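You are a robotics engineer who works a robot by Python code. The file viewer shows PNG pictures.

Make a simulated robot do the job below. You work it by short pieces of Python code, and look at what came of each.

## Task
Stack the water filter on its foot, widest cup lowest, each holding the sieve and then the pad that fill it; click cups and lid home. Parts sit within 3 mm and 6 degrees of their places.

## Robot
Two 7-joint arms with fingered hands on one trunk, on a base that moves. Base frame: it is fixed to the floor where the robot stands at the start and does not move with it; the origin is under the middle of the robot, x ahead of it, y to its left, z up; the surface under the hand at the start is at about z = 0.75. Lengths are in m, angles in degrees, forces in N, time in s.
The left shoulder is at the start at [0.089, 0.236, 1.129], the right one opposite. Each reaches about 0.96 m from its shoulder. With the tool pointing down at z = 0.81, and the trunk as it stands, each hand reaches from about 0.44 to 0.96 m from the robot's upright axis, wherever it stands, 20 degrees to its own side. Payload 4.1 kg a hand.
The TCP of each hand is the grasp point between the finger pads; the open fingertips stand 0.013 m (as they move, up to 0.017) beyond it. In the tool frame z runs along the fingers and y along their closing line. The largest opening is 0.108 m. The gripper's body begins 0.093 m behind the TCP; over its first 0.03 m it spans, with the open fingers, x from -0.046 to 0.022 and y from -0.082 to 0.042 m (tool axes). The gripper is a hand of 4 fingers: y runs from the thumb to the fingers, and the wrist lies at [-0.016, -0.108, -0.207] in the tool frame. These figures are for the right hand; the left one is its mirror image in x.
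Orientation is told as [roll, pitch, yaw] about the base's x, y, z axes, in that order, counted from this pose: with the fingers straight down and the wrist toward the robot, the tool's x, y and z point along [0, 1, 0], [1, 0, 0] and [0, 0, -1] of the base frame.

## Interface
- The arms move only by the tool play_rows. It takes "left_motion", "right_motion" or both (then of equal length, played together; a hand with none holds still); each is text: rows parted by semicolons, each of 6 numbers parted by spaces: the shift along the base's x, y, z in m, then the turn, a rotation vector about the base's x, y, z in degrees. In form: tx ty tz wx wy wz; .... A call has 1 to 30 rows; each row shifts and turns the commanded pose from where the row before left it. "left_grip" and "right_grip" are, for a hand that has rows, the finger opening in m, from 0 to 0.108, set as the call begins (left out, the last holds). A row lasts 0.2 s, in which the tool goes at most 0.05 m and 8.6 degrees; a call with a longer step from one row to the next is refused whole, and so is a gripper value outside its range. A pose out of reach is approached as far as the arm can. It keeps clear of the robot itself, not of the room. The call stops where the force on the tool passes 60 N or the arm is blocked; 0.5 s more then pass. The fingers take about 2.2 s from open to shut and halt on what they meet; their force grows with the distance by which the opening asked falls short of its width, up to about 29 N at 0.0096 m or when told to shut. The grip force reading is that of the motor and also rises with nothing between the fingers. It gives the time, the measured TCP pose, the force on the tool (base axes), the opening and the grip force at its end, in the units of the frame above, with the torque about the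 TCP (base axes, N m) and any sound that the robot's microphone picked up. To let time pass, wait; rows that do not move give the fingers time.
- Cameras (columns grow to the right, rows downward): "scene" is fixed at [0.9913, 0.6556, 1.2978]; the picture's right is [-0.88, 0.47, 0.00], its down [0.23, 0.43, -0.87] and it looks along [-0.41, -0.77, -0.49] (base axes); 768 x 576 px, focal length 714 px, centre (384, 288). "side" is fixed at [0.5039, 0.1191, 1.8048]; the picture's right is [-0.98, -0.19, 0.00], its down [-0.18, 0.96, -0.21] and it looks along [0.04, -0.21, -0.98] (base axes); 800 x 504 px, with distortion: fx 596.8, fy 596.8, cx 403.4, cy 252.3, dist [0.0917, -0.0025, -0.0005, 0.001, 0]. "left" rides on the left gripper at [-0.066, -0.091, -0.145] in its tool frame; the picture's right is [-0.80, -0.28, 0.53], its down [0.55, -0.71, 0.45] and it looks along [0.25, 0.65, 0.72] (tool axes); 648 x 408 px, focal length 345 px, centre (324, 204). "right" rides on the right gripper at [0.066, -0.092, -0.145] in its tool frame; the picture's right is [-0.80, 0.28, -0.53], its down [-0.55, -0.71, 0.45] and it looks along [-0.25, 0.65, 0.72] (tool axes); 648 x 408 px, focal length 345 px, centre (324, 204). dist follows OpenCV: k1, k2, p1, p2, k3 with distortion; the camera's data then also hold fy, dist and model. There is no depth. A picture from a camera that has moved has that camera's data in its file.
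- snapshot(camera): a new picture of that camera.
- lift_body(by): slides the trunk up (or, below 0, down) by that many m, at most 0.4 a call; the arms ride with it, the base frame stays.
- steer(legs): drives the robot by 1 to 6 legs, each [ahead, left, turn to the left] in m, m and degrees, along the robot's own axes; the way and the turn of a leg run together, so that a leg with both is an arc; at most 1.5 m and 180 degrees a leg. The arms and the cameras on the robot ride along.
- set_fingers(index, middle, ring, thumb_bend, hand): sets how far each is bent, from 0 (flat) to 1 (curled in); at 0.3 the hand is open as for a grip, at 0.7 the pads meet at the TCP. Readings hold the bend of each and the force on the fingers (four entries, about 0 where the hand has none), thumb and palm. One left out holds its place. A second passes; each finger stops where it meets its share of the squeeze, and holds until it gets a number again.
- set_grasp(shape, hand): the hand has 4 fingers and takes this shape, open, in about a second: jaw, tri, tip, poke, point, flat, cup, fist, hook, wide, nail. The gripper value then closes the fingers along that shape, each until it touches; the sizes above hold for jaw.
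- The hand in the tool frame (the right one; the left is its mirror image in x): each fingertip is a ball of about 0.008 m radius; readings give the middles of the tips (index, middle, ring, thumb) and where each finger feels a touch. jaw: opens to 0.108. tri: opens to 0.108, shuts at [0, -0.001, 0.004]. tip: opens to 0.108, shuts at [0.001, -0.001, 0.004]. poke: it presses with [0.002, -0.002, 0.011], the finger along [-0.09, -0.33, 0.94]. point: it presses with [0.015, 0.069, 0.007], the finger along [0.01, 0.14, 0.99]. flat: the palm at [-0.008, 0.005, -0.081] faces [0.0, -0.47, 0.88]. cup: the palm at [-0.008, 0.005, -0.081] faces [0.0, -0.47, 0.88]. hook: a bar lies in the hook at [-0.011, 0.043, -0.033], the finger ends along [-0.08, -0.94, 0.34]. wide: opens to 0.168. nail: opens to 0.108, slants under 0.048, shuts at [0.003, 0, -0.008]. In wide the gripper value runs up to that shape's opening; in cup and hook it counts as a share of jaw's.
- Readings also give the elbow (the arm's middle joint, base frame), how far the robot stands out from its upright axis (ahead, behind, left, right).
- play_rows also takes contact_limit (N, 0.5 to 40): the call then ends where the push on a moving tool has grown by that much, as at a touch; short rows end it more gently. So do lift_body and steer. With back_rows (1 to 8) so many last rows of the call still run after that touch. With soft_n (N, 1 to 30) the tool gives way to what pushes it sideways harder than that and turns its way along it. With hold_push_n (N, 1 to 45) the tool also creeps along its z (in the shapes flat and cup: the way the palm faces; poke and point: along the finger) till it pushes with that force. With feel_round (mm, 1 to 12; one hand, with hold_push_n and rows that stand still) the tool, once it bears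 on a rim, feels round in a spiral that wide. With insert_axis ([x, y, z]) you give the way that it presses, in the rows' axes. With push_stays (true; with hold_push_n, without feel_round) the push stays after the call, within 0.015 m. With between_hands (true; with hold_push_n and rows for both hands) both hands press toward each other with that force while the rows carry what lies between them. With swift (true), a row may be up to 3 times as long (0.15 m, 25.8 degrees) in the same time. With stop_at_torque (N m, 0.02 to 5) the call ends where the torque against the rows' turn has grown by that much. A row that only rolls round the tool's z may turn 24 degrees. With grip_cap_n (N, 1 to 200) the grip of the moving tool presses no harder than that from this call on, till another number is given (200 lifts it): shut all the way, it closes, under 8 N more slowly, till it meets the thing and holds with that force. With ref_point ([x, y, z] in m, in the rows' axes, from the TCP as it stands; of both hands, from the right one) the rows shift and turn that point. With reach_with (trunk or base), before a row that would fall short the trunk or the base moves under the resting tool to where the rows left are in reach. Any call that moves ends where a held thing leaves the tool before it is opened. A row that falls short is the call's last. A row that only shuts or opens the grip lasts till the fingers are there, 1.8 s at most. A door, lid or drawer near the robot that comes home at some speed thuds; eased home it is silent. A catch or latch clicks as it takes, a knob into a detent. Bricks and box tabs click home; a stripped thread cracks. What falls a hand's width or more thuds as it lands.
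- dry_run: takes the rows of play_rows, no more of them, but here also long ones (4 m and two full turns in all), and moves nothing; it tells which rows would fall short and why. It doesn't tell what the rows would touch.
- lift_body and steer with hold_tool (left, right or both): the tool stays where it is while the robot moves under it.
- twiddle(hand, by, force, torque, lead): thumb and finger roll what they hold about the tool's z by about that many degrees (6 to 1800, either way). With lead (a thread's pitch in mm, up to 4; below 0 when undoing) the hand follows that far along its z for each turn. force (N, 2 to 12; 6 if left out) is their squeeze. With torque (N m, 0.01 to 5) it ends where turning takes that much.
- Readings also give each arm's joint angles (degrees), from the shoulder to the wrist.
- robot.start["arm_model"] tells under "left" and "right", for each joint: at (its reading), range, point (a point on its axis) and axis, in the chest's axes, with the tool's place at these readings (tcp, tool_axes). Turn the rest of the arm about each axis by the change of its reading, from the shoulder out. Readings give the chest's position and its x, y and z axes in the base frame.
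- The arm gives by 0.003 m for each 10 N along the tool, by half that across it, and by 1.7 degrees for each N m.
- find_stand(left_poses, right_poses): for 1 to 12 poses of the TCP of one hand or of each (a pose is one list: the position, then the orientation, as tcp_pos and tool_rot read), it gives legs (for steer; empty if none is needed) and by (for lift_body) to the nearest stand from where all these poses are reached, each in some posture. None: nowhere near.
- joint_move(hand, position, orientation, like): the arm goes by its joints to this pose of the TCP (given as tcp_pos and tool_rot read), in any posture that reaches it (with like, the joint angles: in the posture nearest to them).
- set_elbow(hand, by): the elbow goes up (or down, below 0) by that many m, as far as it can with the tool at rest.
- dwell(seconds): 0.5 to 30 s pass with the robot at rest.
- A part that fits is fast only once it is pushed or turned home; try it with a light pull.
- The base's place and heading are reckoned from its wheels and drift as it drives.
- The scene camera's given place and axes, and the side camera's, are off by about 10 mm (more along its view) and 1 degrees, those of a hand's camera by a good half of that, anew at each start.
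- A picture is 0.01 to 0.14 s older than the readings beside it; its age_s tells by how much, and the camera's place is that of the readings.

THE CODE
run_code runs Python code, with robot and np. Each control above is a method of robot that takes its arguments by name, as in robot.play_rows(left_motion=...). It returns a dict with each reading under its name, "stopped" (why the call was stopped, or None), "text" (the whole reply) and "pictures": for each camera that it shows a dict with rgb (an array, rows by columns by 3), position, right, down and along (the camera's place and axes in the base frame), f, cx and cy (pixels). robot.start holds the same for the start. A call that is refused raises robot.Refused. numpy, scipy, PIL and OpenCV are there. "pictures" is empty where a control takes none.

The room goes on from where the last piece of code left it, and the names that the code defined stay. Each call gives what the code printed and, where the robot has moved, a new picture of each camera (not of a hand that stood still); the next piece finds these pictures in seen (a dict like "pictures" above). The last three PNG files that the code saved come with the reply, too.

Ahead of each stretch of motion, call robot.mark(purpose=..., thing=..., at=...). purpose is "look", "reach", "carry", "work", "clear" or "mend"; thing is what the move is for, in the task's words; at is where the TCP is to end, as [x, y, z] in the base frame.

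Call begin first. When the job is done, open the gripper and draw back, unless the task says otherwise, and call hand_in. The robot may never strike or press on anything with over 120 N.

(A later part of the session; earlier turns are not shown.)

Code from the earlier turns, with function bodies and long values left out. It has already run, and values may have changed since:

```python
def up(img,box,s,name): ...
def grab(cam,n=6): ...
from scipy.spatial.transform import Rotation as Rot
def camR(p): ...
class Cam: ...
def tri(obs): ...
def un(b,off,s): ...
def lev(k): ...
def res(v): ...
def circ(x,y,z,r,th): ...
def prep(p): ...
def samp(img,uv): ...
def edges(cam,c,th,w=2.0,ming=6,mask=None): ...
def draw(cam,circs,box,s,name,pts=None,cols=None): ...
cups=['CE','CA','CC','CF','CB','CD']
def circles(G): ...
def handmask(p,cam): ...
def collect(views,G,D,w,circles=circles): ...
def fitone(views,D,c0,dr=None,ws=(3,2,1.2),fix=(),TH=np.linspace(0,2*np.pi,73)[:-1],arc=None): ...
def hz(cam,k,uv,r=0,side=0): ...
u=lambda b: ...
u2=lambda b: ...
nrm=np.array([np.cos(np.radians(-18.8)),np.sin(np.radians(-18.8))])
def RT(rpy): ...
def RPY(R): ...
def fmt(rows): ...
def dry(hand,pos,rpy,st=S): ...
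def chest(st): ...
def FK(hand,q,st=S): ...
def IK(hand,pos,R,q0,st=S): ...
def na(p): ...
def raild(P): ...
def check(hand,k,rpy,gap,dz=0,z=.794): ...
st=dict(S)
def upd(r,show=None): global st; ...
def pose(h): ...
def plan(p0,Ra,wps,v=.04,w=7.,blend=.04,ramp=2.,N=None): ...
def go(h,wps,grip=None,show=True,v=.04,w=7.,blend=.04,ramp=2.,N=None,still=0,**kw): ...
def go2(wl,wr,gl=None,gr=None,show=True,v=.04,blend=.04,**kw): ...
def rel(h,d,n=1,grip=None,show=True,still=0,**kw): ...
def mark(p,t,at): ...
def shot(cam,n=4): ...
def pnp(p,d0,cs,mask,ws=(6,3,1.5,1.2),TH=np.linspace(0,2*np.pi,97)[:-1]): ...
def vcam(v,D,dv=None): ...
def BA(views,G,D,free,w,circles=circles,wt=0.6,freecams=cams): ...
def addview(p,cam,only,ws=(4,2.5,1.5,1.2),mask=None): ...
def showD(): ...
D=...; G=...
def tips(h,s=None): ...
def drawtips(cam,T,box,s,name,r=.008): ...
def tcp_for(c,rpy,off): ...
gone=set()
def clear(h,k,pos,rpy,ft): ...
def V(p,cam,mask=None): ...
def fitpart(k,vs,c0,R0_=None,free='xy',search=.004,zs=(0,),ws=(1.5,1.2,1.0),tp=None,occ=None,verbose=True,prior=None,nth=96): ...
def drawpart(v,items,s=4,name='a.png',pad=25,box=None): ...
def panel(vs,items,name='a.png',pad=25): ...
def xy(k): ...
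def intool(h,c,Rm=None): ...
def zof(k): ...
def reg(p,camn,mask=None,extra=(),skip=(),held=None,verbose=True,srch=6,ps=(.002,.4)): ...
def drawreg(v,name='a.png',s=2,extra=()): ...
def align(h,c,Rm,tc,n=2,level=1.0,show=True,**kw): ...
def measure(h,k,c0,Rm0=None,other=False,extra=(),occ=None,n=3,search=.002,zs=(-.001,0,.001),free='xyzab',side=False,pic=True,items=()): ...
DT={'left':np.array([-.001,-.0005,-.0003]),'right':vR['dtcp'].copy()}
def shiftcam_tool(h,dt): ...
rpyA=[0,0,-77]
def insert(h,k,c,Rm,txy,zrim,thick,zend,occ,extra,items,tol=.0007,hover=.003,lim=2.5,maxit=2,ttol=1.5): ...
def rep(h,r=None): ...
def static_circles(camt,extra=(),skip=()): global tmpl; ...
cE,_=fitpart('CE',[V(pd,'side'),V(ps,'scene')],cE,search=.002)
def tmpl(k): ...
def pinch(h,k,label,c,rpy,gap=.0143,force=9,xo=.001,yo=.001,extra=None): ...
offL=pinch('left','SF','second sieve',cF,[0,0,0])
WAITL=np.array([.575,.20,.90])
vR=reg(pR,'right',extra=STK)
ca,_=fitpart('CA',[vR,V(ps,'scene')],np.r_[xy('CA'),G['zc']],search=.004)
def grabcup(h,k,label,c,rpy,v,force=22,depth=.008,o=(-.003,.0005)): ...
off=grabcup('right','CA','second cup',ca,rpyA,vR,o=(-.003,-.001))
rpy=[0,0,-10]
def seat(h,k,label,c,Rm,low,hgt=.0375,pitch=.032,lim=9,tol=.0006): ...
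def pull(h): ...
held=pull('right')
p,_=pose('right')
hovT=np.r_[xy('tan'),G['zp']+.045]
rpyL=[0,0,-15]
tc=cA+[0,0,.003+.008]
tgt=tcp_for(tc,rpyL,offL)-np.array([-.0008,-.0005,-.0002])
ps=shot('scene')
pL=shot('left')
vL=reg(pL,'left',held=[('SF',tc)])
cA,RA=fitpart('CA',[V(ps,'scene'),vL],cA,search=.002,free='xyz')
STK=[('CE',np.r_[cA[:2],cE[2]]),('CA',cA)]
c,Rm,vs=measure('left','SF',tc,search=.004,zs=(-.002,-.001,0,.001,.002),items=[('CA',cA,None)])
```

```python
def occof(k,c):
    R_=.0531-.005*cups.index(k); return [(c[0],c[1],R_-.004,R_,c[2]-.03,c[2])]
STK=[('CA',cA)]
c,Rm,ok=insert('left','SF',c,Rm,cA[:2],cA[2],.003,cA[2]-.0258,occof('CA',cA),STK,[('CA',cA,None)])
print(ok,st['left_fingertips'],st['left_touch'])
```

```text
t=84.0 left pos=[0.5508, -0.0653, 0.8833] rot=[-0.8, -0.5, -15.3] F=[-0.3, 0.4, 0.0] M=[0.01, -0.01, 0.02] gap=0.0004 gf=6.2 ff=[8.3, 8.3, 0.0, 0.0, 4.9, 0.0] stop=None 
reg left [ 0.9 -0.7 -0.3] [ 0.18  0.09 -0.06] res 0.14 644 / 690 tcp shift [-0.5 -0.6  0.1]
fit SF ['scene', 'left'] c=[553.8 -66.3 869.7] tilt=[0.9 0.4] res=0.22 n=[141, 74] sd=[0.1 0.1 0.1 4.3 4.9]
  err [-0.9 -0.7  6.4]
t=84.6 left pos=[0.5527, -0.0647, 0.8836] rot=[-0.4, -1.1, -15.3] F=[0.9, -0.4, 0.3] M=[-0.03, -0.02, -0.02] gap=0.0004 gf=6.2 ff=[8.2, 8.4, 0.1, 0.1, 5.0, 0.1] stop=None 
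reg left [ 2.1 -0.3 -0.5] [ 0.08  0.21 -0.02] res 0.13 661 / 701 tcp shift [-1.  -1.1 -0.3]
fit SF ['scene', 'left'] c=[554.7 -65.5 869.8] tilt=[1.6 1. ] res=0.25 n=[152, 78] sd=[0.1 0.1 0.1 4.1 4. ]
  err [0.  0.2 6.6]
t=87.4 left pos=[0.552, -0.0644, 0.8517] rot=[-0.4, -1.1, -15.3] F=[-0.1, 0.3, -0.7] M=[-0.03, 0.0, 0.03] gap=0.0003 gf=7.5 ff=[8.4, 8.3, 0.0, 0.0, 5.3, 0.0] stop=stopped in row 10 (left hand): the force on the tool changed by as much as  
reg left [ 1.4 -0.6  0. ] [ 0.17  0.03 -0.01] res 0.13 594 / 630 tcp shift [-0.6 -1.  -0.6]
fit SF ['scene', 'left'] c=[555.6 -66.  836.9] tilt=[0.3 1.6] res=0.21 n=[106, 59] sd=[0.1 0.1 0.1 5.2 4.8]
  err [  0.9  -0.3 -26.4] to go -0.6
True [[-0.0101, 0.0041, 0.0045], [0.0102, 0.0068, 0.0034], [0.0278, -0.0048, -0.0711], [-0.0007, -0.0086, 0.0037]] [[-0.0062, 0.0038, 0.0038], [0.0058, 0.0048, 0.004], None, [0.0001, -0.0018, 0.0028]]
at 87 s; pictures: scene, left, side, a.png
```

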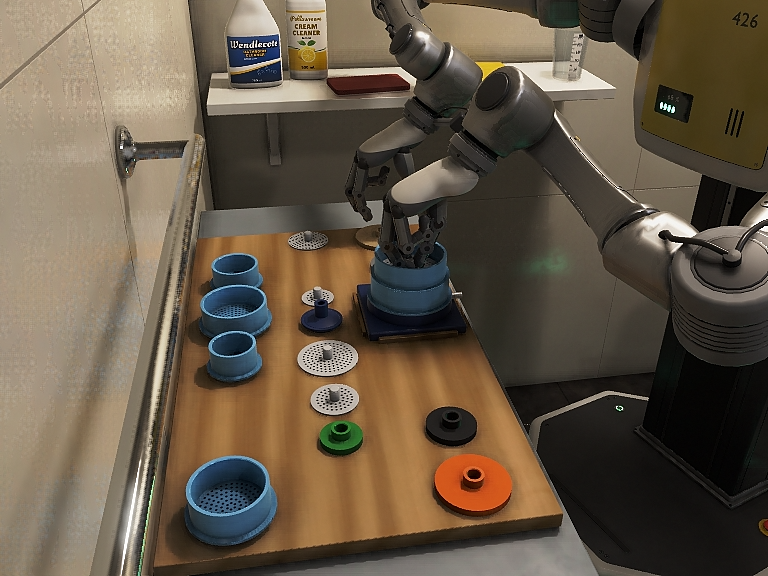

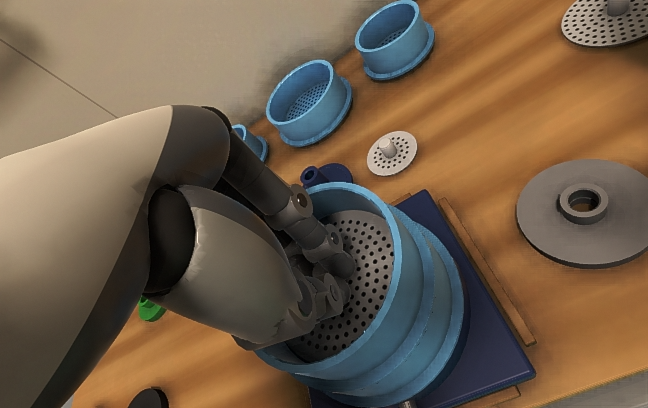

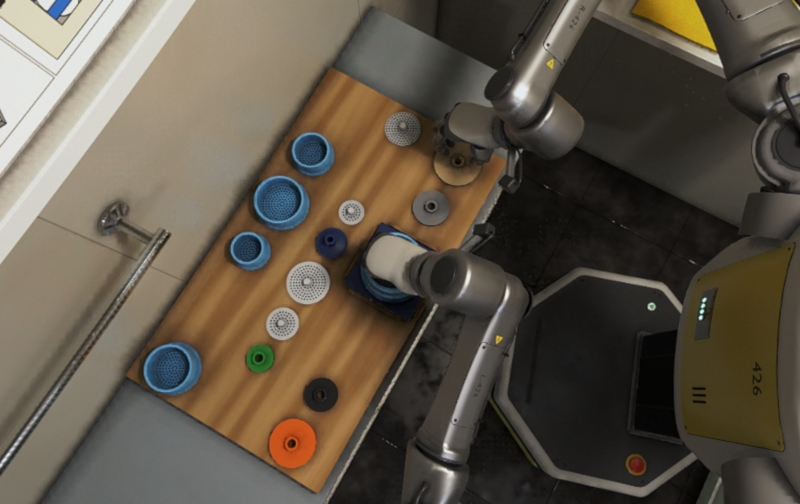

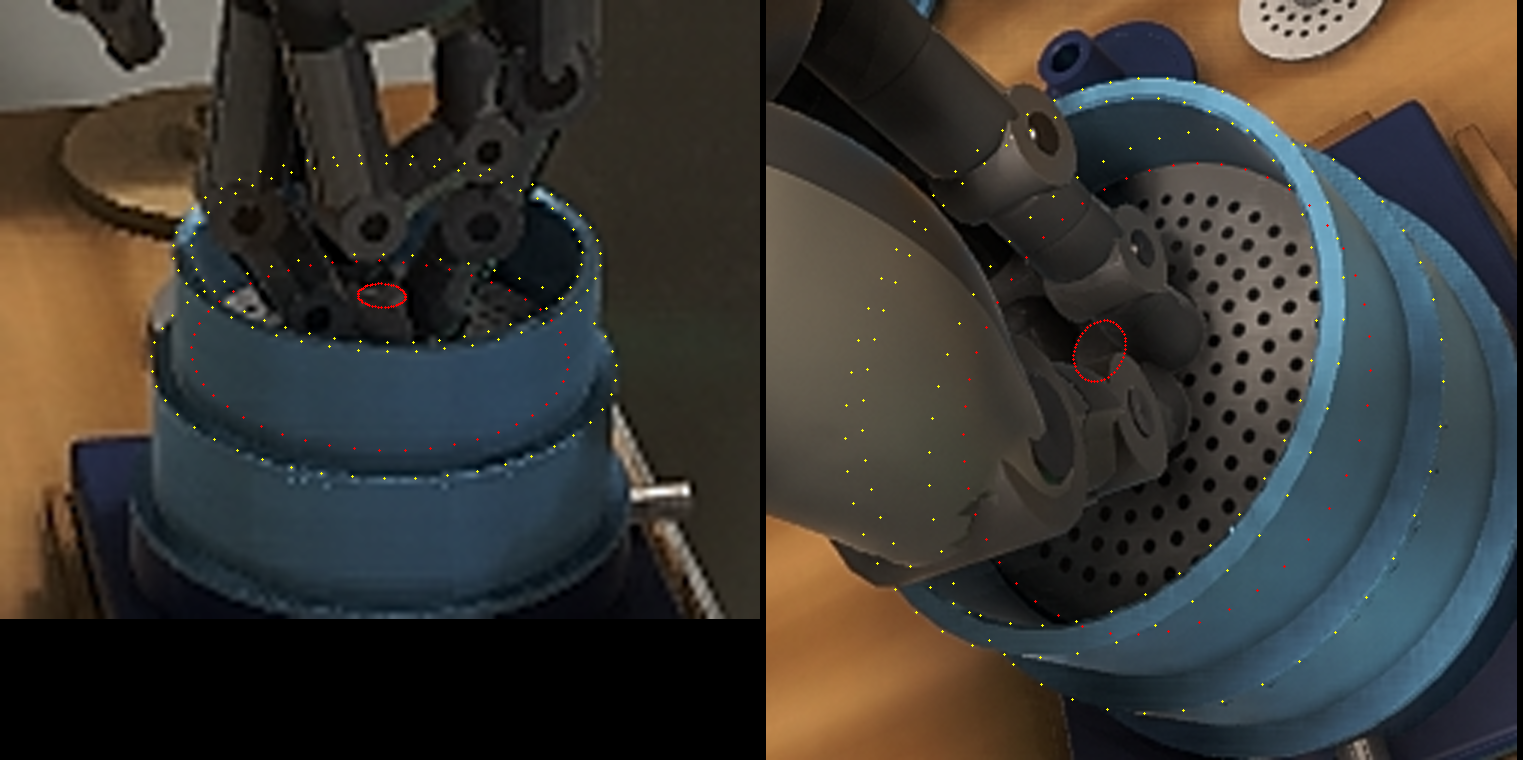

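```python
p,_=pose('left')
mark('clear','second sieve',p+[0,0,.05])
rel('left',[0,0,0],n=1,grip=.015); print(st['left_fingertips'])
go('left',[(p+[0,0,.05],None,.022)],ramp=1.5)
hovD=np.r_[xy('SD'),G['zs']+.05]
mark('reach','third sieve',hovD)
upd(robot.set_grasp(shape='tip',hand='left'))
r=go('left',[(hovD+[-.02,0,.075],[0,0,-30]),(hovD,[0,0,-35],.025)],grip=.028,blend=.03)
print(st['left_fingertips'])
pL=shot('left'); ps=shot('scene'); pd=shot('side')
vL=reg(pL,'left',skip=['SD']); DT['left']=vL['dtcp'].copy()
cA,_=fitpart('CA',[V(pd,'side'),V(ps,'scene')],cA,search=.002); STK=[('CA',cA)]
cS,RS=fitpart('SF',[V(pd,'side'),V(ps,'scene')],cA+[0,0,-.0258],free='xyzab',search=.001,zs=(-.001,0,.001),occ=occof('CA',cA))
cD,_=fitpart('SD',[vL],np.r_[xy('SD'),G['zs']],search=.004)
panel([V(pd,'side'),V(ps,'scene')],[('SF',cS,RS),('CA',cA,None)])
drawtips(vcam(V(ps,'scene'),D),tips('left')+vL['dtcp'],(270,230,400,370),7,'b.png');
```

```text
t=88.7 left pos=[0.5522, -0.0644, 0.852] rot=[-0.4, -0.9, -15.3] F=[-0.2, -0.7, 1.9] M=[-0.01, 0.01, -0.01] gap=0.0158 gf=0.0 ff=[0.0, 0.0, 0.0, 0.0, 1.3, 0.1] stop=None {'left_mean force': [-0.1, 0.06, 0.9]}
[[-0.0088, 0.0162, 0.0041], [0.0086, 0.016, 0.0041], [0.0274, -0.0074, -0.0606], [-0.0007, -0.0159, 0.0032]]
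t=90.0 left pos=[0.5538, -0.0657, 0.9005] rot=[-0.4, -1.0, -15.3] F=[-0.7, 0.0, -0.3] M=[0.02, 0.01, -0.01] gap=0.0167 gf=0.0 ff=[0.1, 0.1, 0.0, 0.0, 0.1, 0.1] stop=None 
t=93.1 left pos=[0.6994, -0.0152, 0.8225] rot=[0.5, -0.1, -34.7] F=[-0.3, 0.0, 0.3] M=[0.01, 0.02, 0.01] gap=0.0268 gf=0.0 ff=[0.0, 0.0, 0.1, 0.0, 0.0, 0.0] stop=None 
[[0.0007, 0.0209, 0.005], [0.0099, -0.0039, -0.0509], [0.0274, -0.0074, -0.0606], [0.0007, -0.0223, 0.0032]]
reg left [-0.2 -1.1 -0.1] [ 0.14 -0.03  0.05] res 0.12 389 / 433 tcp shift [ 0.1 -0.5  0.5]
fit CA ['side', 'scene'] c=[554.9 -65.3 863.3] tilt=[0. 0.] res=0.13 n=[211, 218] sd=[0.1 0.1]
fit SF ['side', 'scene'] c=[554.3 -64.8 837.8] tilt=[ 0.1 -0.6] res=0.14 n=[131, 123] sd=[0.1 0.2 0.2 5.6 6.7]
fit SD ['left'] c=[700.6 -16.5 772.7] tilt=[0. 0.] res=0.12 n=[166] sd=[0.  0.1]
at 93 s; pictures: scene, left, side, a.png, b.png
```

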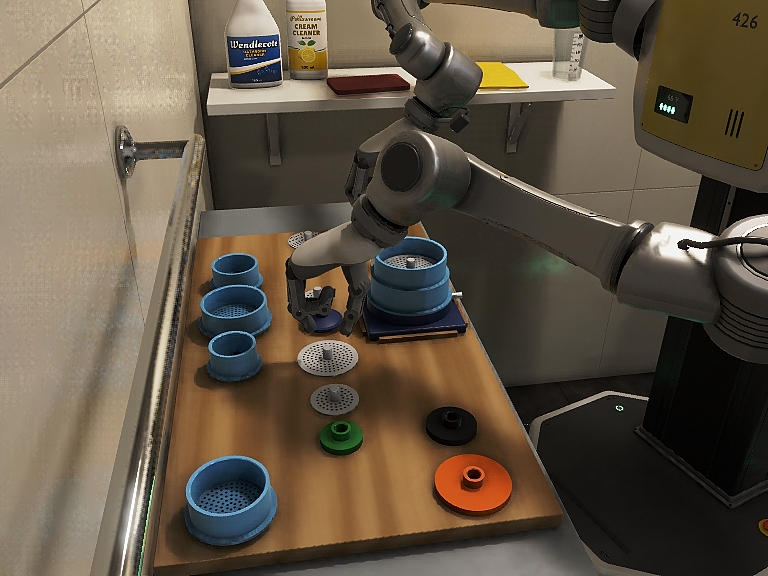

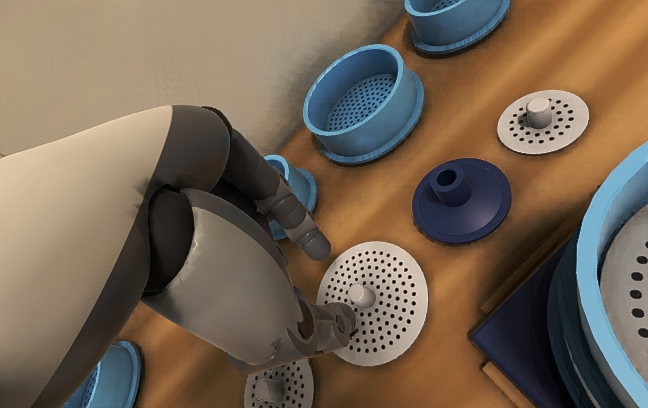

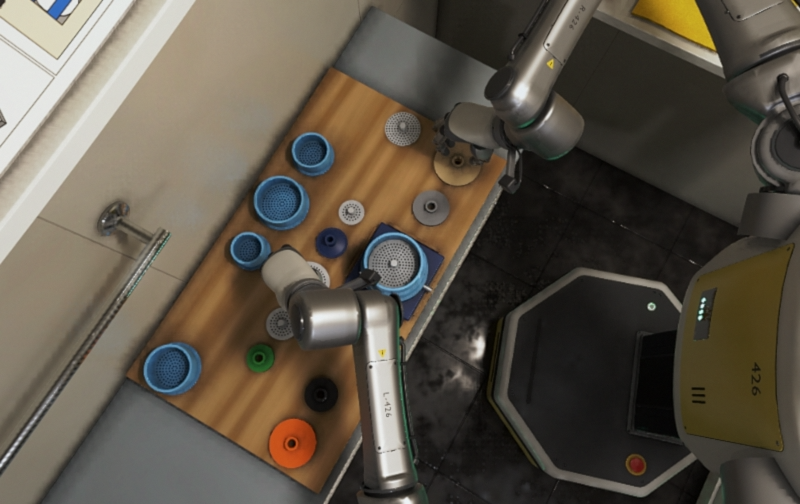

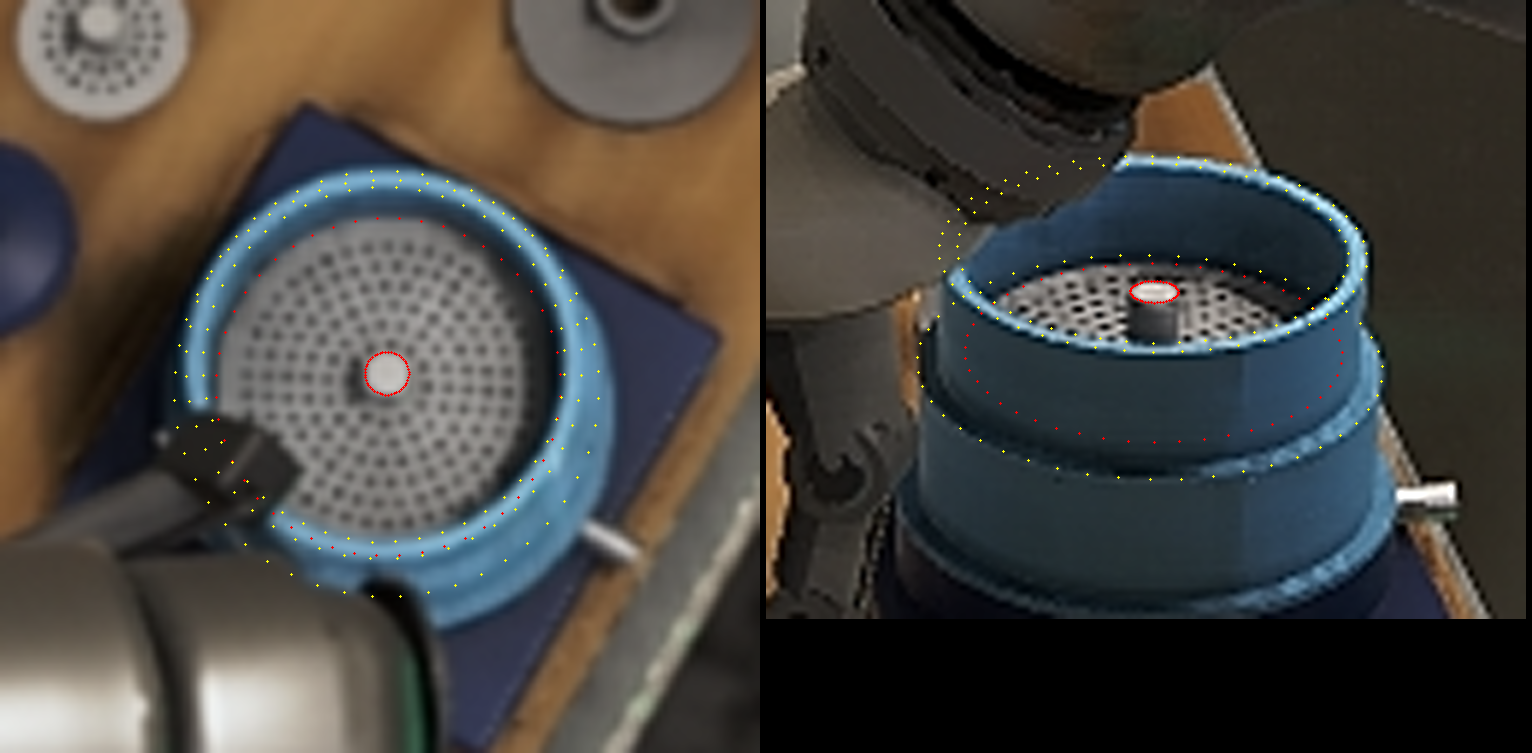

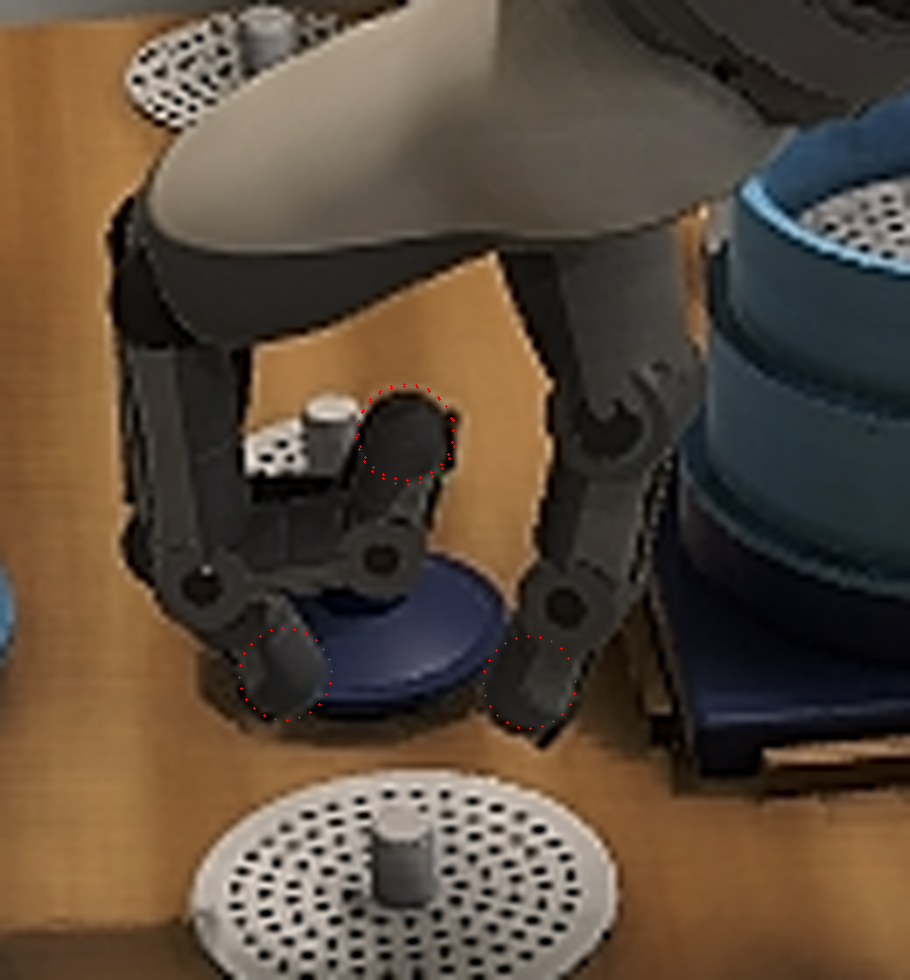

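```python
offL=pinch('left','SD','third sieve',cD,[0,0,-35],gap=.0148,xo=0,yo=-.0007,force=8)
mark('carry','third sieve',WAITL)
p,_=pose('left')
r=go('left',[(p+[0,0,.055],None,.025),(WAITL,[0,0,-15])])
print(st['left_fingertips'],st['left_touch'])
pR=shot('right',3); vR=reg(pR,'right',skip=['tan']); DT['right']=vR['dtcp'].copy()
cT,_=fitpart('tan',[vR],np.r_[xy('tan'),G['zp']],search=.004)
cc,Rc=fitpart('SD',[V(shot('scene',2),'scene'),reg(shot('left',2),'left',held=[('SD',pose('left')[0]+pose('left')[1]@offL)])],pose('left')[0]+pose('left')[1]@offL,free='xyzab',search=.003,zs=(-.001,0,.001))
```

```text
t=94.3 left pos=[0.7006, -0.0174, 0.7868] rot=[-0.2, -0.1, -34.8] F=[-0.5, 0.1, -0.4] M=[-0.03, -0.02, -0.03] gap=0.0275 gf=0.0 ff=[0.0, 0.0, 0.0, 0.0, 0.0, 0.0] stop=None 
reg left [ 1.5 -0.9  0.3] [ 0.2  -0.03 -0.08] res 0.18 358 / 418 tcp shift [-0.9 -1.1 -0.8]
fit SD ['left'] c=[700.5 -16.4 772.7] tilt=[0. 0.] res=0.13 n=[145] sd=[0.  0.1]
  before closing, in tool [ 2.2 -0.6 13.3] touch None
t=96.0 left pos=[0.7006, -0.0174, 0.7869] rot=[-0.2, -0.1, -34.8] F=[-0.1, -0.2, -0.6] M=[0.0, 0.0, 0.01] gap=0.0106 gf=7.8 ff=[6.6, 0.1, 0.1, 0.1, 6.6, 0.0] stop=None {'left_mean force': [-0.07, 0.0, -0.05]}
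   [[-0.0008, 0.0088, 0.0031], [0.0093, -0.0031, -0.0575], [0.0266, -0.0078, -0.0661], [0.001, -0.0139, 0.0031]] [[-0.0012, 0.004, 0.0038], None, None, [0.0004, -0.0085, 0.0032]]
reg left [ 1.5 -0.9  0.4] [ 0.18 -0.08 -0.06] res 0.16 365 / 418 tcp shift [-0.9 -1.1 -0.9]
fit SD ['left'] c=[699.3 -15.8 772.7] tilt=[0. 0.] res=0.16 n=[114] sd=[0.  0.1]
  held, in tool [ 2.  -1.9 13.3]
t=99.5 left pos=[0.5763, 0.2024, 0.901] rot=[-0.3, 0.1, -15.2] F=[-0.8, -0.1, -0.2] M=[0.02, -0.02, -0.02] gap=0.0093 gf=8.4 ff=[6.0, 0.0, 0.1, 0.0, 6.1, 0.1] stop=None 
[[-0.0026, 0.009, 0.0047], [0.0089, -0.0028, -0.0624], [0.0265, -0.0036, -0.071], [0.001, -0.0139, 0.0031]] [[-0.0022, 0.0044, 0.0046], None, None, [-0.0012, -0.0086, 0.0034]]
reg right [0.7 0.5 1.1] [0.18 0.13 0.13] res 0.12 298 / 312 tcp shift [-0.4 -1.  -1. ]
fit tan ['right'] c=[ 481.5 -284.2  777.7] tilt=[0. 0.] res=0.23 n=[275] sd=[0. 0.]
reg left [ 0.5 -1.   0.7] [ 0.03  0.17 -0.  ] res 0.13 471 / 502 tcp shift [ 0.9 -0.6 -0.1]
fit SD ['scene', 'left'] c=[573.  202.2 886.5] tilt=[1.9 0.4] res=0.14 n=[155, 123] sd=[0.1 0.1 0.1 3.5 3. ]
at 99 s; pictures: scene, left, side
```

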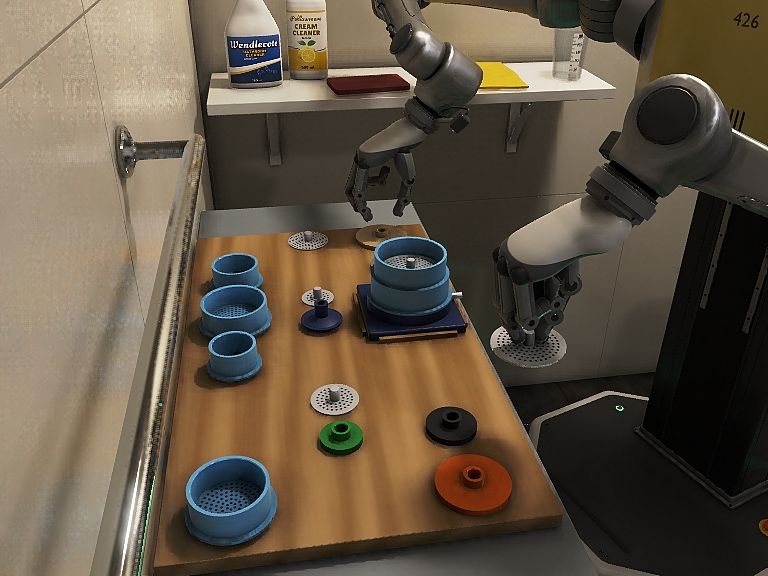

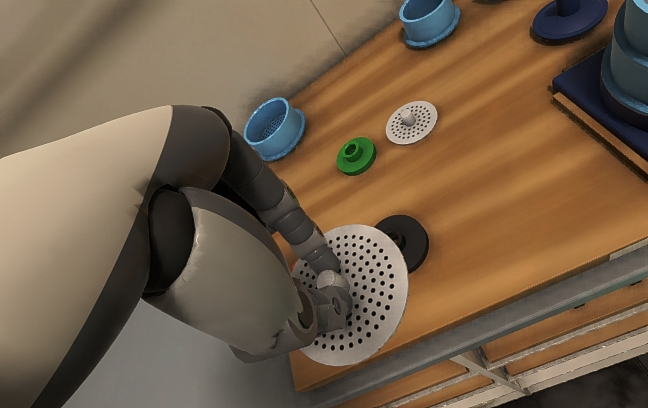

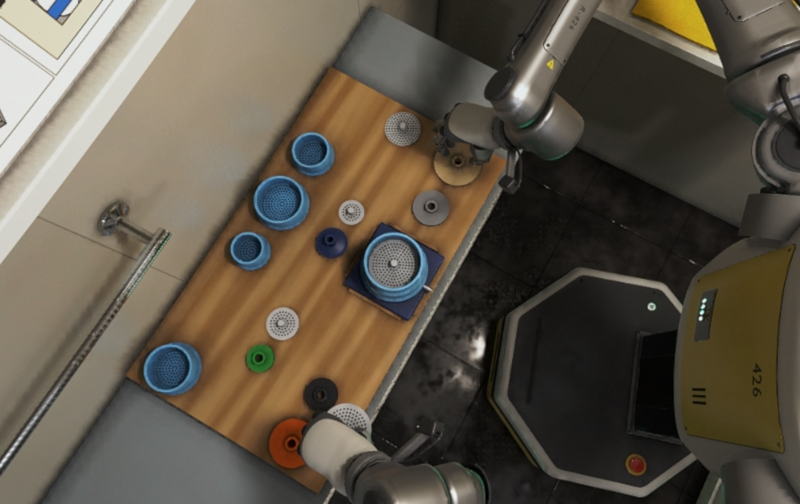

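```python
def carry(h,k,label,off,tc,rpy,dz,via=None,dt=None,lift=None,**kw):
    p,_=pose(h); dt={'left':np.array([-.0007,-.0011,-.0002]),'right':np.array([.0003,.0005,0])}[h] if dt is None else dt
    tgt=tcp_for(tc,rpy,off)-dt
    mark('carry',label,tgt-[0,0,dz])
    d=p[:2]-tgt[:2]; d/=np.linalg.norm(d)
    w=[] if p[2]>tgt[2]-.01 else [(np.r_[p[:2],tgt[2]+.008] if lift is None else p+lift,None,.03)]
    w+=(via or [])+[(tgt+np.r_[d*.012,.014],rpy),(tgt,rpy,.015)]
    return go(h,w,blend=.025,**kw)
off=pinch('right','tan','tan pad',cT,[0,0,-20],gap=.0145,force=10,xo=.001,yo=.0005)
tc=np.r_[(cA[:2]+cS[:2])/2,cA[2]+.008+.007]
carry('right','tan','tan pad',off,tc,[0,0,-5],.033)
print(st['right_fingertips'],st['right_touch']); print('L',st['left_fingertips'],st['left_touch'])
c,Rm,vs=measure('right','tan',tc,search=.004,zs=(-.002,-.001,0,.001,.002),items=[('CA',cA,None)])
print('err',np.round((c-cA)*1e3,1))
```

```text
t=101.6 right pos=[0.4823, -0.2863, 0.7919] rot=[0.0, 0.2, -19.8] F=[0.7, 1.1, -1.0] M=[0.01, 0.04, 0.0] gap=0.0333 gf=0.0 ff=[0.1, 0.1, 0.0, 0.0, 0.1, 0.0] stop=None 
reg right [-0.1  0.8  0.9] [0.11 0.1  0.01] res 0.13 194 / 202 tcp shift [-0.5 -0.4 -1.3]
fit tan ['right'] c=[ 481.5 -284.3  777.7] tilt=[0. 0.] res=0.29 n=[251] sd=[0. 0.]
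  before closing, in tool [ 2.1 -1.  13. ] touch None
t=102.9 right pos=[0.4822, -0.2863, 0.792] rot=[0.1, 0.2, -19.8] F=[-0.1, 0.5, 0.7] M=[-0.02, 0.0, 0.0] gap=0.0115 gf=5.4 ff=[2.2, 0.3, 0.0, 0.1, 2.5, 0.0] stop=None {'right_mean force': [0.01, 0.08, 0.21]}
   [[0.0101, 0.0131, 0.0047], [-0.0096, 0.011, 0.0038], [-0.0274, -0.0077, -0.0605], [-0.001, -0.018, 0.0031]] [[0.007, 0.007, 0.0052], None, None, [0.0023, -0.0114, 0.0045]]
reg right [0.  0.8 1. ] [0.12 0.11 0.01] res 0.13 195 / 202 tcp shift [-0.5 -0.4 -1.3]
fit tan ['right'] c=[ 480.3 -283.1  777.7] tilt=[0. 0.] res=0.23 n=[208] sd=[0. 0.]
  held, in tool [ 2.9 -2.6 13. ]
t=106.8 right pos=[0.5557, -0.0689, 0.8908] rot=[0.0, -0.1, -5.2] F=[0.3, 0.3, 0.3] M=[0.03, 0.03, 0.0] gap=0.0093 gf=6.9 ff=[5.8, 1.0, 0.0, 0.0, 5.1, 0.0] stop=None 
[[0.0101, 0.0131, 0.0047], [-0.0093, 0.0089, 0.0039], [-0.0266, -0.0046, -0.0709], [0.0006, -0.0164, 0.0024]] [[0.0081, 0.0079, 0.0051], [-0.0038, 0.0058, 0.0051], None, [0.0027, -0.0102, 0.0054]]
L [[-0.0026, 0.009, 0.0047], [0.0089, -0.0028, -0.0624], [0.0265, -0.0036, -0.071], [0.001, -0.0139, 0.0031]] [[-0.0022, 0.0037, 0.0041], None, None, [-0.0012, -0.0077, 0.0032]]
reg right [-0.2 -0.6  0.8] [-0.06  0.03 -0.03] res 0.13 472 / 503 tcp shift [ 1.   0.3 -0.5]
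fit tan ['scene', 'right'] c=[555.4 -64.2 876.6] tilt=[-0.  -2.2] res=0.22 n=[251, 170] sd=[0.1 0.1 0.1 3.7 3.4]
err [ 0.5  1.1 13.3]
at 107 s; pictures: scene, right, side, a.png
```

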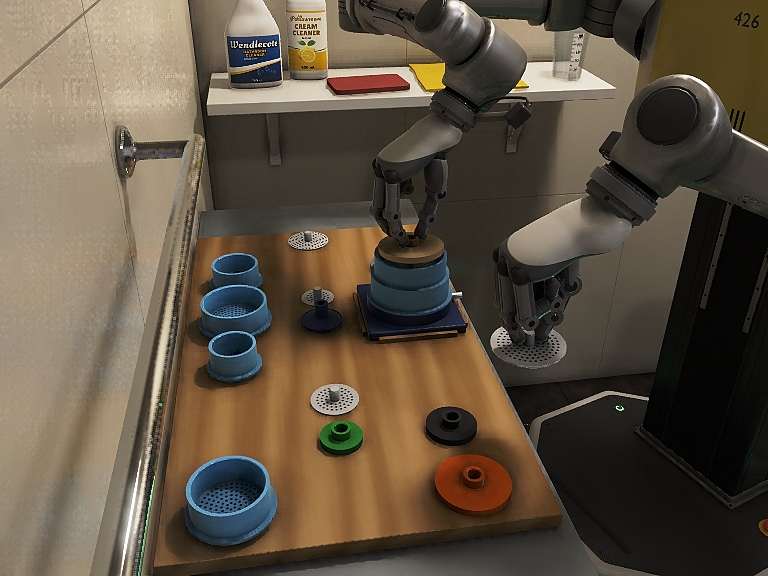

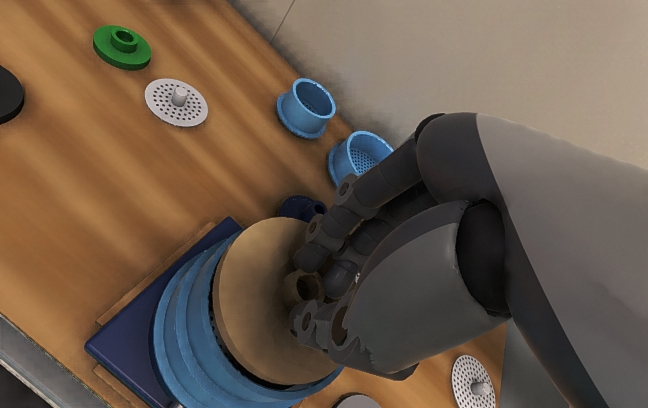

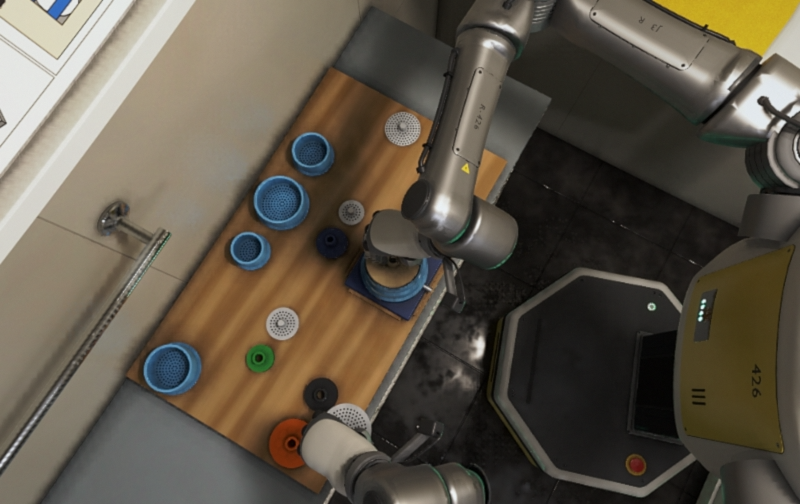

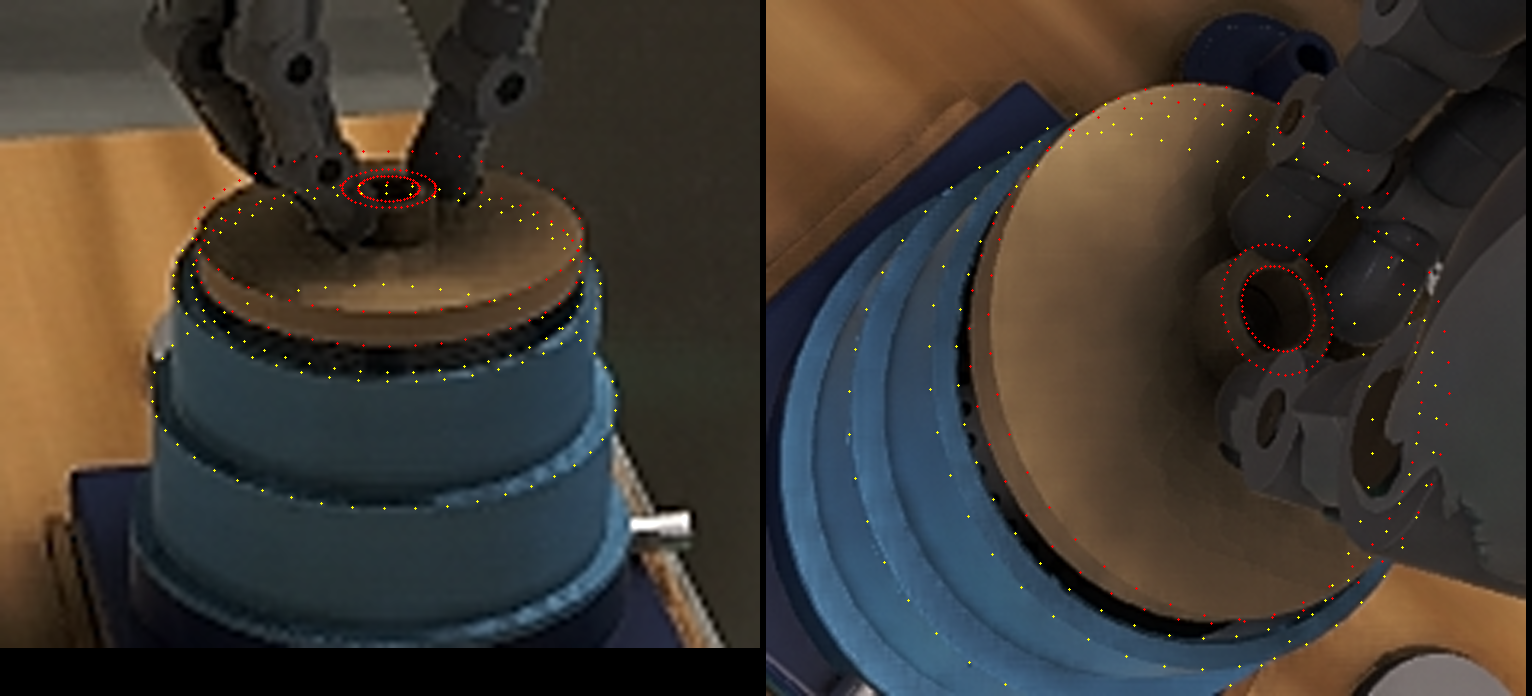

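```python
c,Rm,ok=insert('right','tan',c,Rm,(cA[:2]+cS[:2])/2,cA[2],.008,cA[2]-.0178,occof('CA',cA),STK,[('CA',cA,None)],tol=.0006,ttol=2.)
print(ok,st['right_fingertips'],st['right_touch'])
```

```text
t=107.7 right pos=[0.5539, -0.0678, 0.8888] rot=[-2.3, -0.2, -5.1] F=[0.8, -0.3, -1.6] M=[-0.02, 0.0, 0.0] gap=0.0102 gf=6.9 ff=[5.9, 0.9, 0.1, 0.0, 5.4, 0.2] stop=None 
reg right [-0.8 -0.9  0.4] [ 0.05 -0.16  0.02] res 0.12 529 / 563 tcp shift [ 0.7  0.5 -0.1]
fit tan ['scene', 'right'] c=[554.4 -63.8 874. ] tilt=[ 0.6 -2.1] res=0.23 n=[281, 201] sd=[0.1 0.1 0.1 3.2 3. ]
  err [-0.2  1.3 10.7]
t=108.4 right pos=[0.5543, -0.0679, 0.8893] rot=[-4.5, -1.1, -5.1] F=[-0.3, -0.5, -0.2] M=[0.01, 0.0, 0.01] gap=0.0096 gf=6.9 ff=[5.8, 0.9, 0.0, 0.0, 5.4, 0.0] stop=None 
reg right [-0.1 -1.3 -0.1] [ 0.12 -0.19 -0.06] res 0.13 520 / 563 tcp shift [0.7 0.2 0.8]
fit tan ['scene', 'right'] c=[555.1 -64.4 874.3] tilt=[-1.5  0.2] res=0.14 n=[271, 201] sd=[0.1 0.1 0.1 3.4 2.9]
  err [ 0.6  0.6 11. ]
t=109.7 right pos=[0.5556, -0.0702, 0.881] rot=[-4.5, -1.1, -5.1] F=[2.2, 1.0, 0.8] M=[-0.01, -0.03, -0.03] gap=0.0109 gf=8.4 ff=[8.0, 1.5, 0.0, 0.0, 6.6, 0.1] stop=stopped in row 4 (right hand): the force on the tool changed by as much as  
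reg right [-1.8 -2.3 -0.9] [ 0.26 -0.19 -0.04] res 0.12 479 / 517 tcp shift [0.1 2.1 0.6]
fit tan ['scene', 'right'] c=[555.2 -65.9 865.3] tilt=[-0.9  3.6] res=0.23 n=[210, 141] sd=[0.1 0.1 0.1 5.2 4. ]
  err [ 0.7 -0.8  2. ] to go 19.8
True [[0.0101, 0.0133, 0.0052], [-0.0099, 0.0094, 0.0036], [-0.0266, -0.0046, -0.0709], [0.0006, -0.0164, 0.0024]] [[0.0058, 0.009, 0.005], [-0.0046, 0.0058, 0.0031], None, [0.0018, -0.0095, 0.0041]]
at 110 s; pictures: scene, right, side, a.png
```

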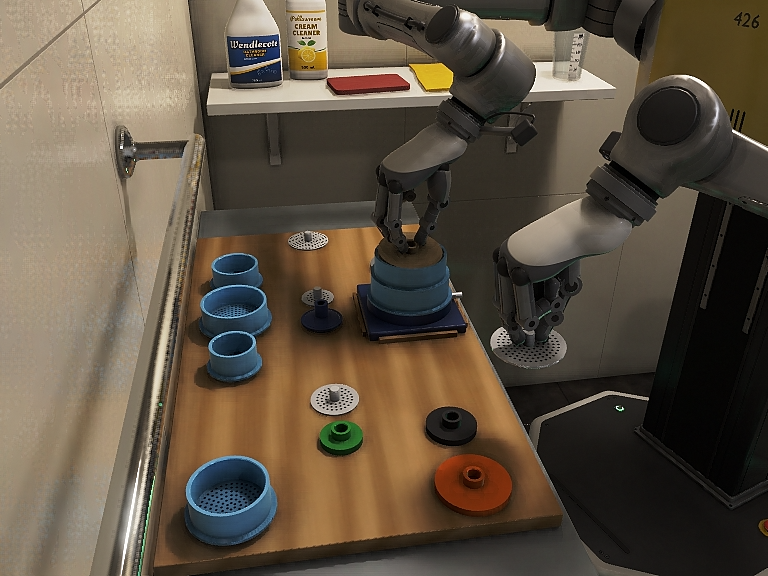

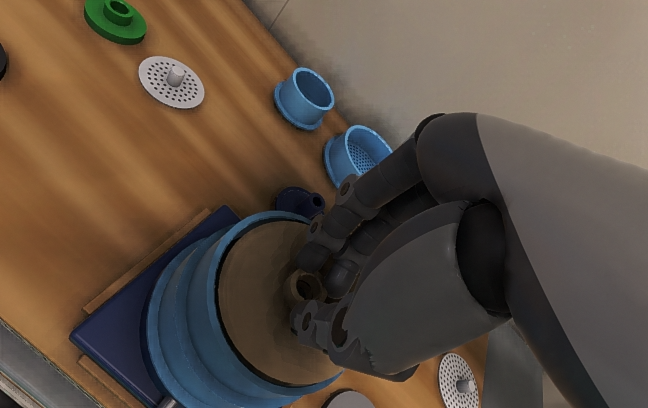

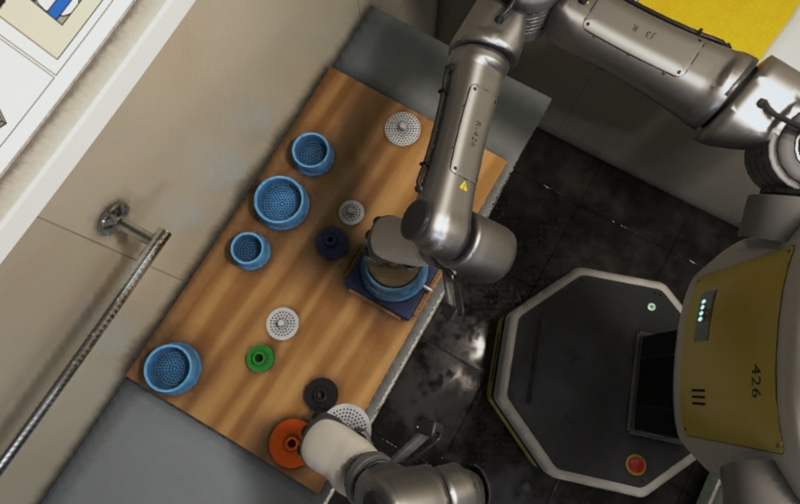

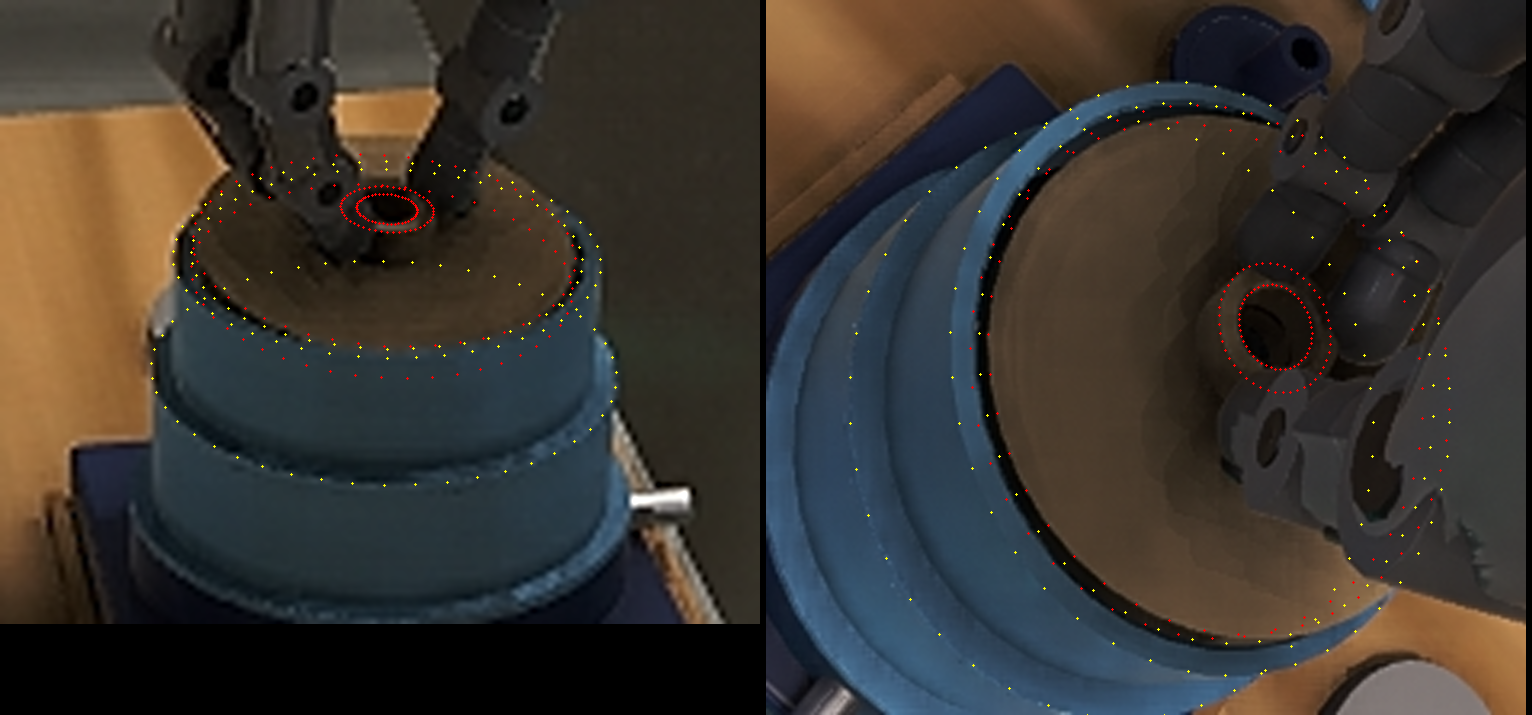

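```python
def tiltR(ax,ay): return Rot.from_rotvec(np.radians([-ay,ax,0])).as_matrix()
vs=[V(shot('scene',3),'scene'),reg(shot('right',3),'right',held=[('tan',c)])]
for ay in (4,6,8,10):
    c1,R1=fitpart('tan',vs,[.555,-.0665,.8665],tiltR(0,ay),free='xyzab',search=.002,zs=(-.001,0,.001))
    if ay==8: panel(vs,[('tan',c1,R1)])
fitpart('CA',vs,cA,search=.002)
```

```text
reg right [-1.  -1.3 -0.5] [ 0.11 -0.07 -0.06] res 0.13 431 / 464 tcp shift [0.1 1.4 0.3]
fit tan ['scene', 'right'] c=[555.2 -67.3 865.2] tilt=[-1.1  5.9] res=0.24 n=[240, 164] sd=[0.1 0.1 0.1 4.6 3.7]
fit tan ['scene', 'right'] c=[554.4 -67.4 866. ] tilt=[0.9 8.2] res=0.23 n=[248, 184] sd=[0.1 0.1 0.1 3.9 3.4]
fit tan ['scene', 'right'] c=[554.4 -67.4 866. ] tilt=[1.  8.2] res=0.23 n=[247, 184] sd=[0.1 0.1 0.1 3.9 3.4]
fit tan ['scene', 'right'] c=[554.5 -67.5 866. ] tilt=[0.8 8.5] res=0.24 n=[248, 188] sd=[0.1 0.1 0.1 4.2 3.5]
fit CA ['scene', 'right'] c=[554.7 -65.9 863.3] tilt=[0. 0.] res=0.23 n=[182, 110] sd=[0.1 0. ]
at 110 s; pictures: a.png
```

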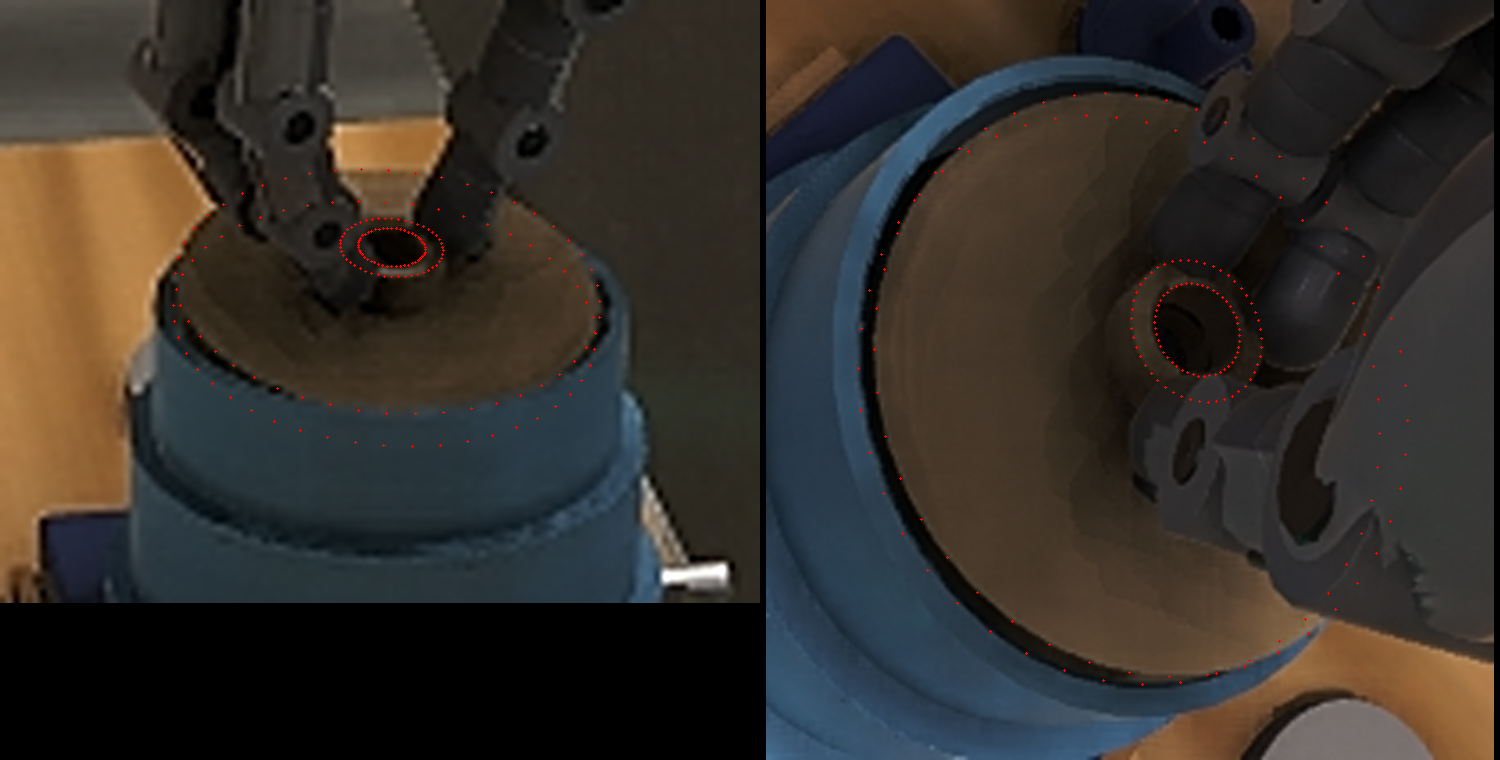

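```python
c,Rm=c1,R1; cA[:2]=[.5547,-.0658]
mark('mend','tan pad',pose('right')[0]+[0,.002,-.002])
p,_=pose('right')
rows=[[0,.0016,.001,0,0,0],[0,.0003,0,2.2,0,0],[0,0,-.0015,2.3,0,0]]
upd(robot.play_rows(right_motion=fmt(rows),ref_point=list(map(float,c-p))),'right')
vs=[V(shot('scene',3),'scene'),reg(shot('right',3),'right',held=[('tan',c)])]
for ay in (1,3,5,8):
    c1,R1=fitpart('tan',vs,[.5547,-.066,.8655],tiltR(0,ay),free='xyzab',search=.002,zs=(-.001,0,.001))
    if ay==3: panel(vs,[('tan',c1,R1)])
fitpart('CA',vs,cA,search=.002)
```

```text
t=110.8 right pos=[0.5552, -0.0698, 0.8806] rot=[-0.1, -0.7, -5.3] F=[0.7, 0.1, -0.8] M=[-0.04, 0.01, 0.0] gap=0.0091 gf=5.1 ff=[3.7, 0.5, 0.0, 0.0, 3.3, 0.1] stop=None 
reg right [-0.9 -0.7  0.6] [ 0.04 -0.11  0.21] res 0.13 459 / 494 tcp shift [ 0.7  0.5 -0.3]
fit tan ['scene', 'right'] c=[552.9 -65.1 865.3] tilt=[-2.1 -0. ] res=0.24 n=[252, 168] sd=[0.1 0.1 0.1 3.8 3.3]
fit tan ['scene', 'right'] c=[552.6 -65.1 865.6] tilt=[-1.4  1.1] res=0.27 n=[232, 157] sd=[0.1 0.1 0.1 4.9 4.7]
fit tan ['scene', 'right'] c=[552.6 -65.6 865.7] tilt=[-1.2  4.5] res=0.27 n=[235, 156] sd=[0.1 0.1 0.1 5.1 4.2]
fit tan ['scene', 'right'] c=[552.6 -65.5 865.7] tilt=[-1.2  4.5] res=0.26 n=[237, 155] sd=[0.1 0.1 0.1 5.1 4.3]
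fit CA ['scene', 'right'] c=[554.5 -65.8 863.3] tilt=[0. 0.] res=0.23 n=[217, 104] sd=[0.1 0.1]
at 111 s; pictures: scene, right, side, a.png
```

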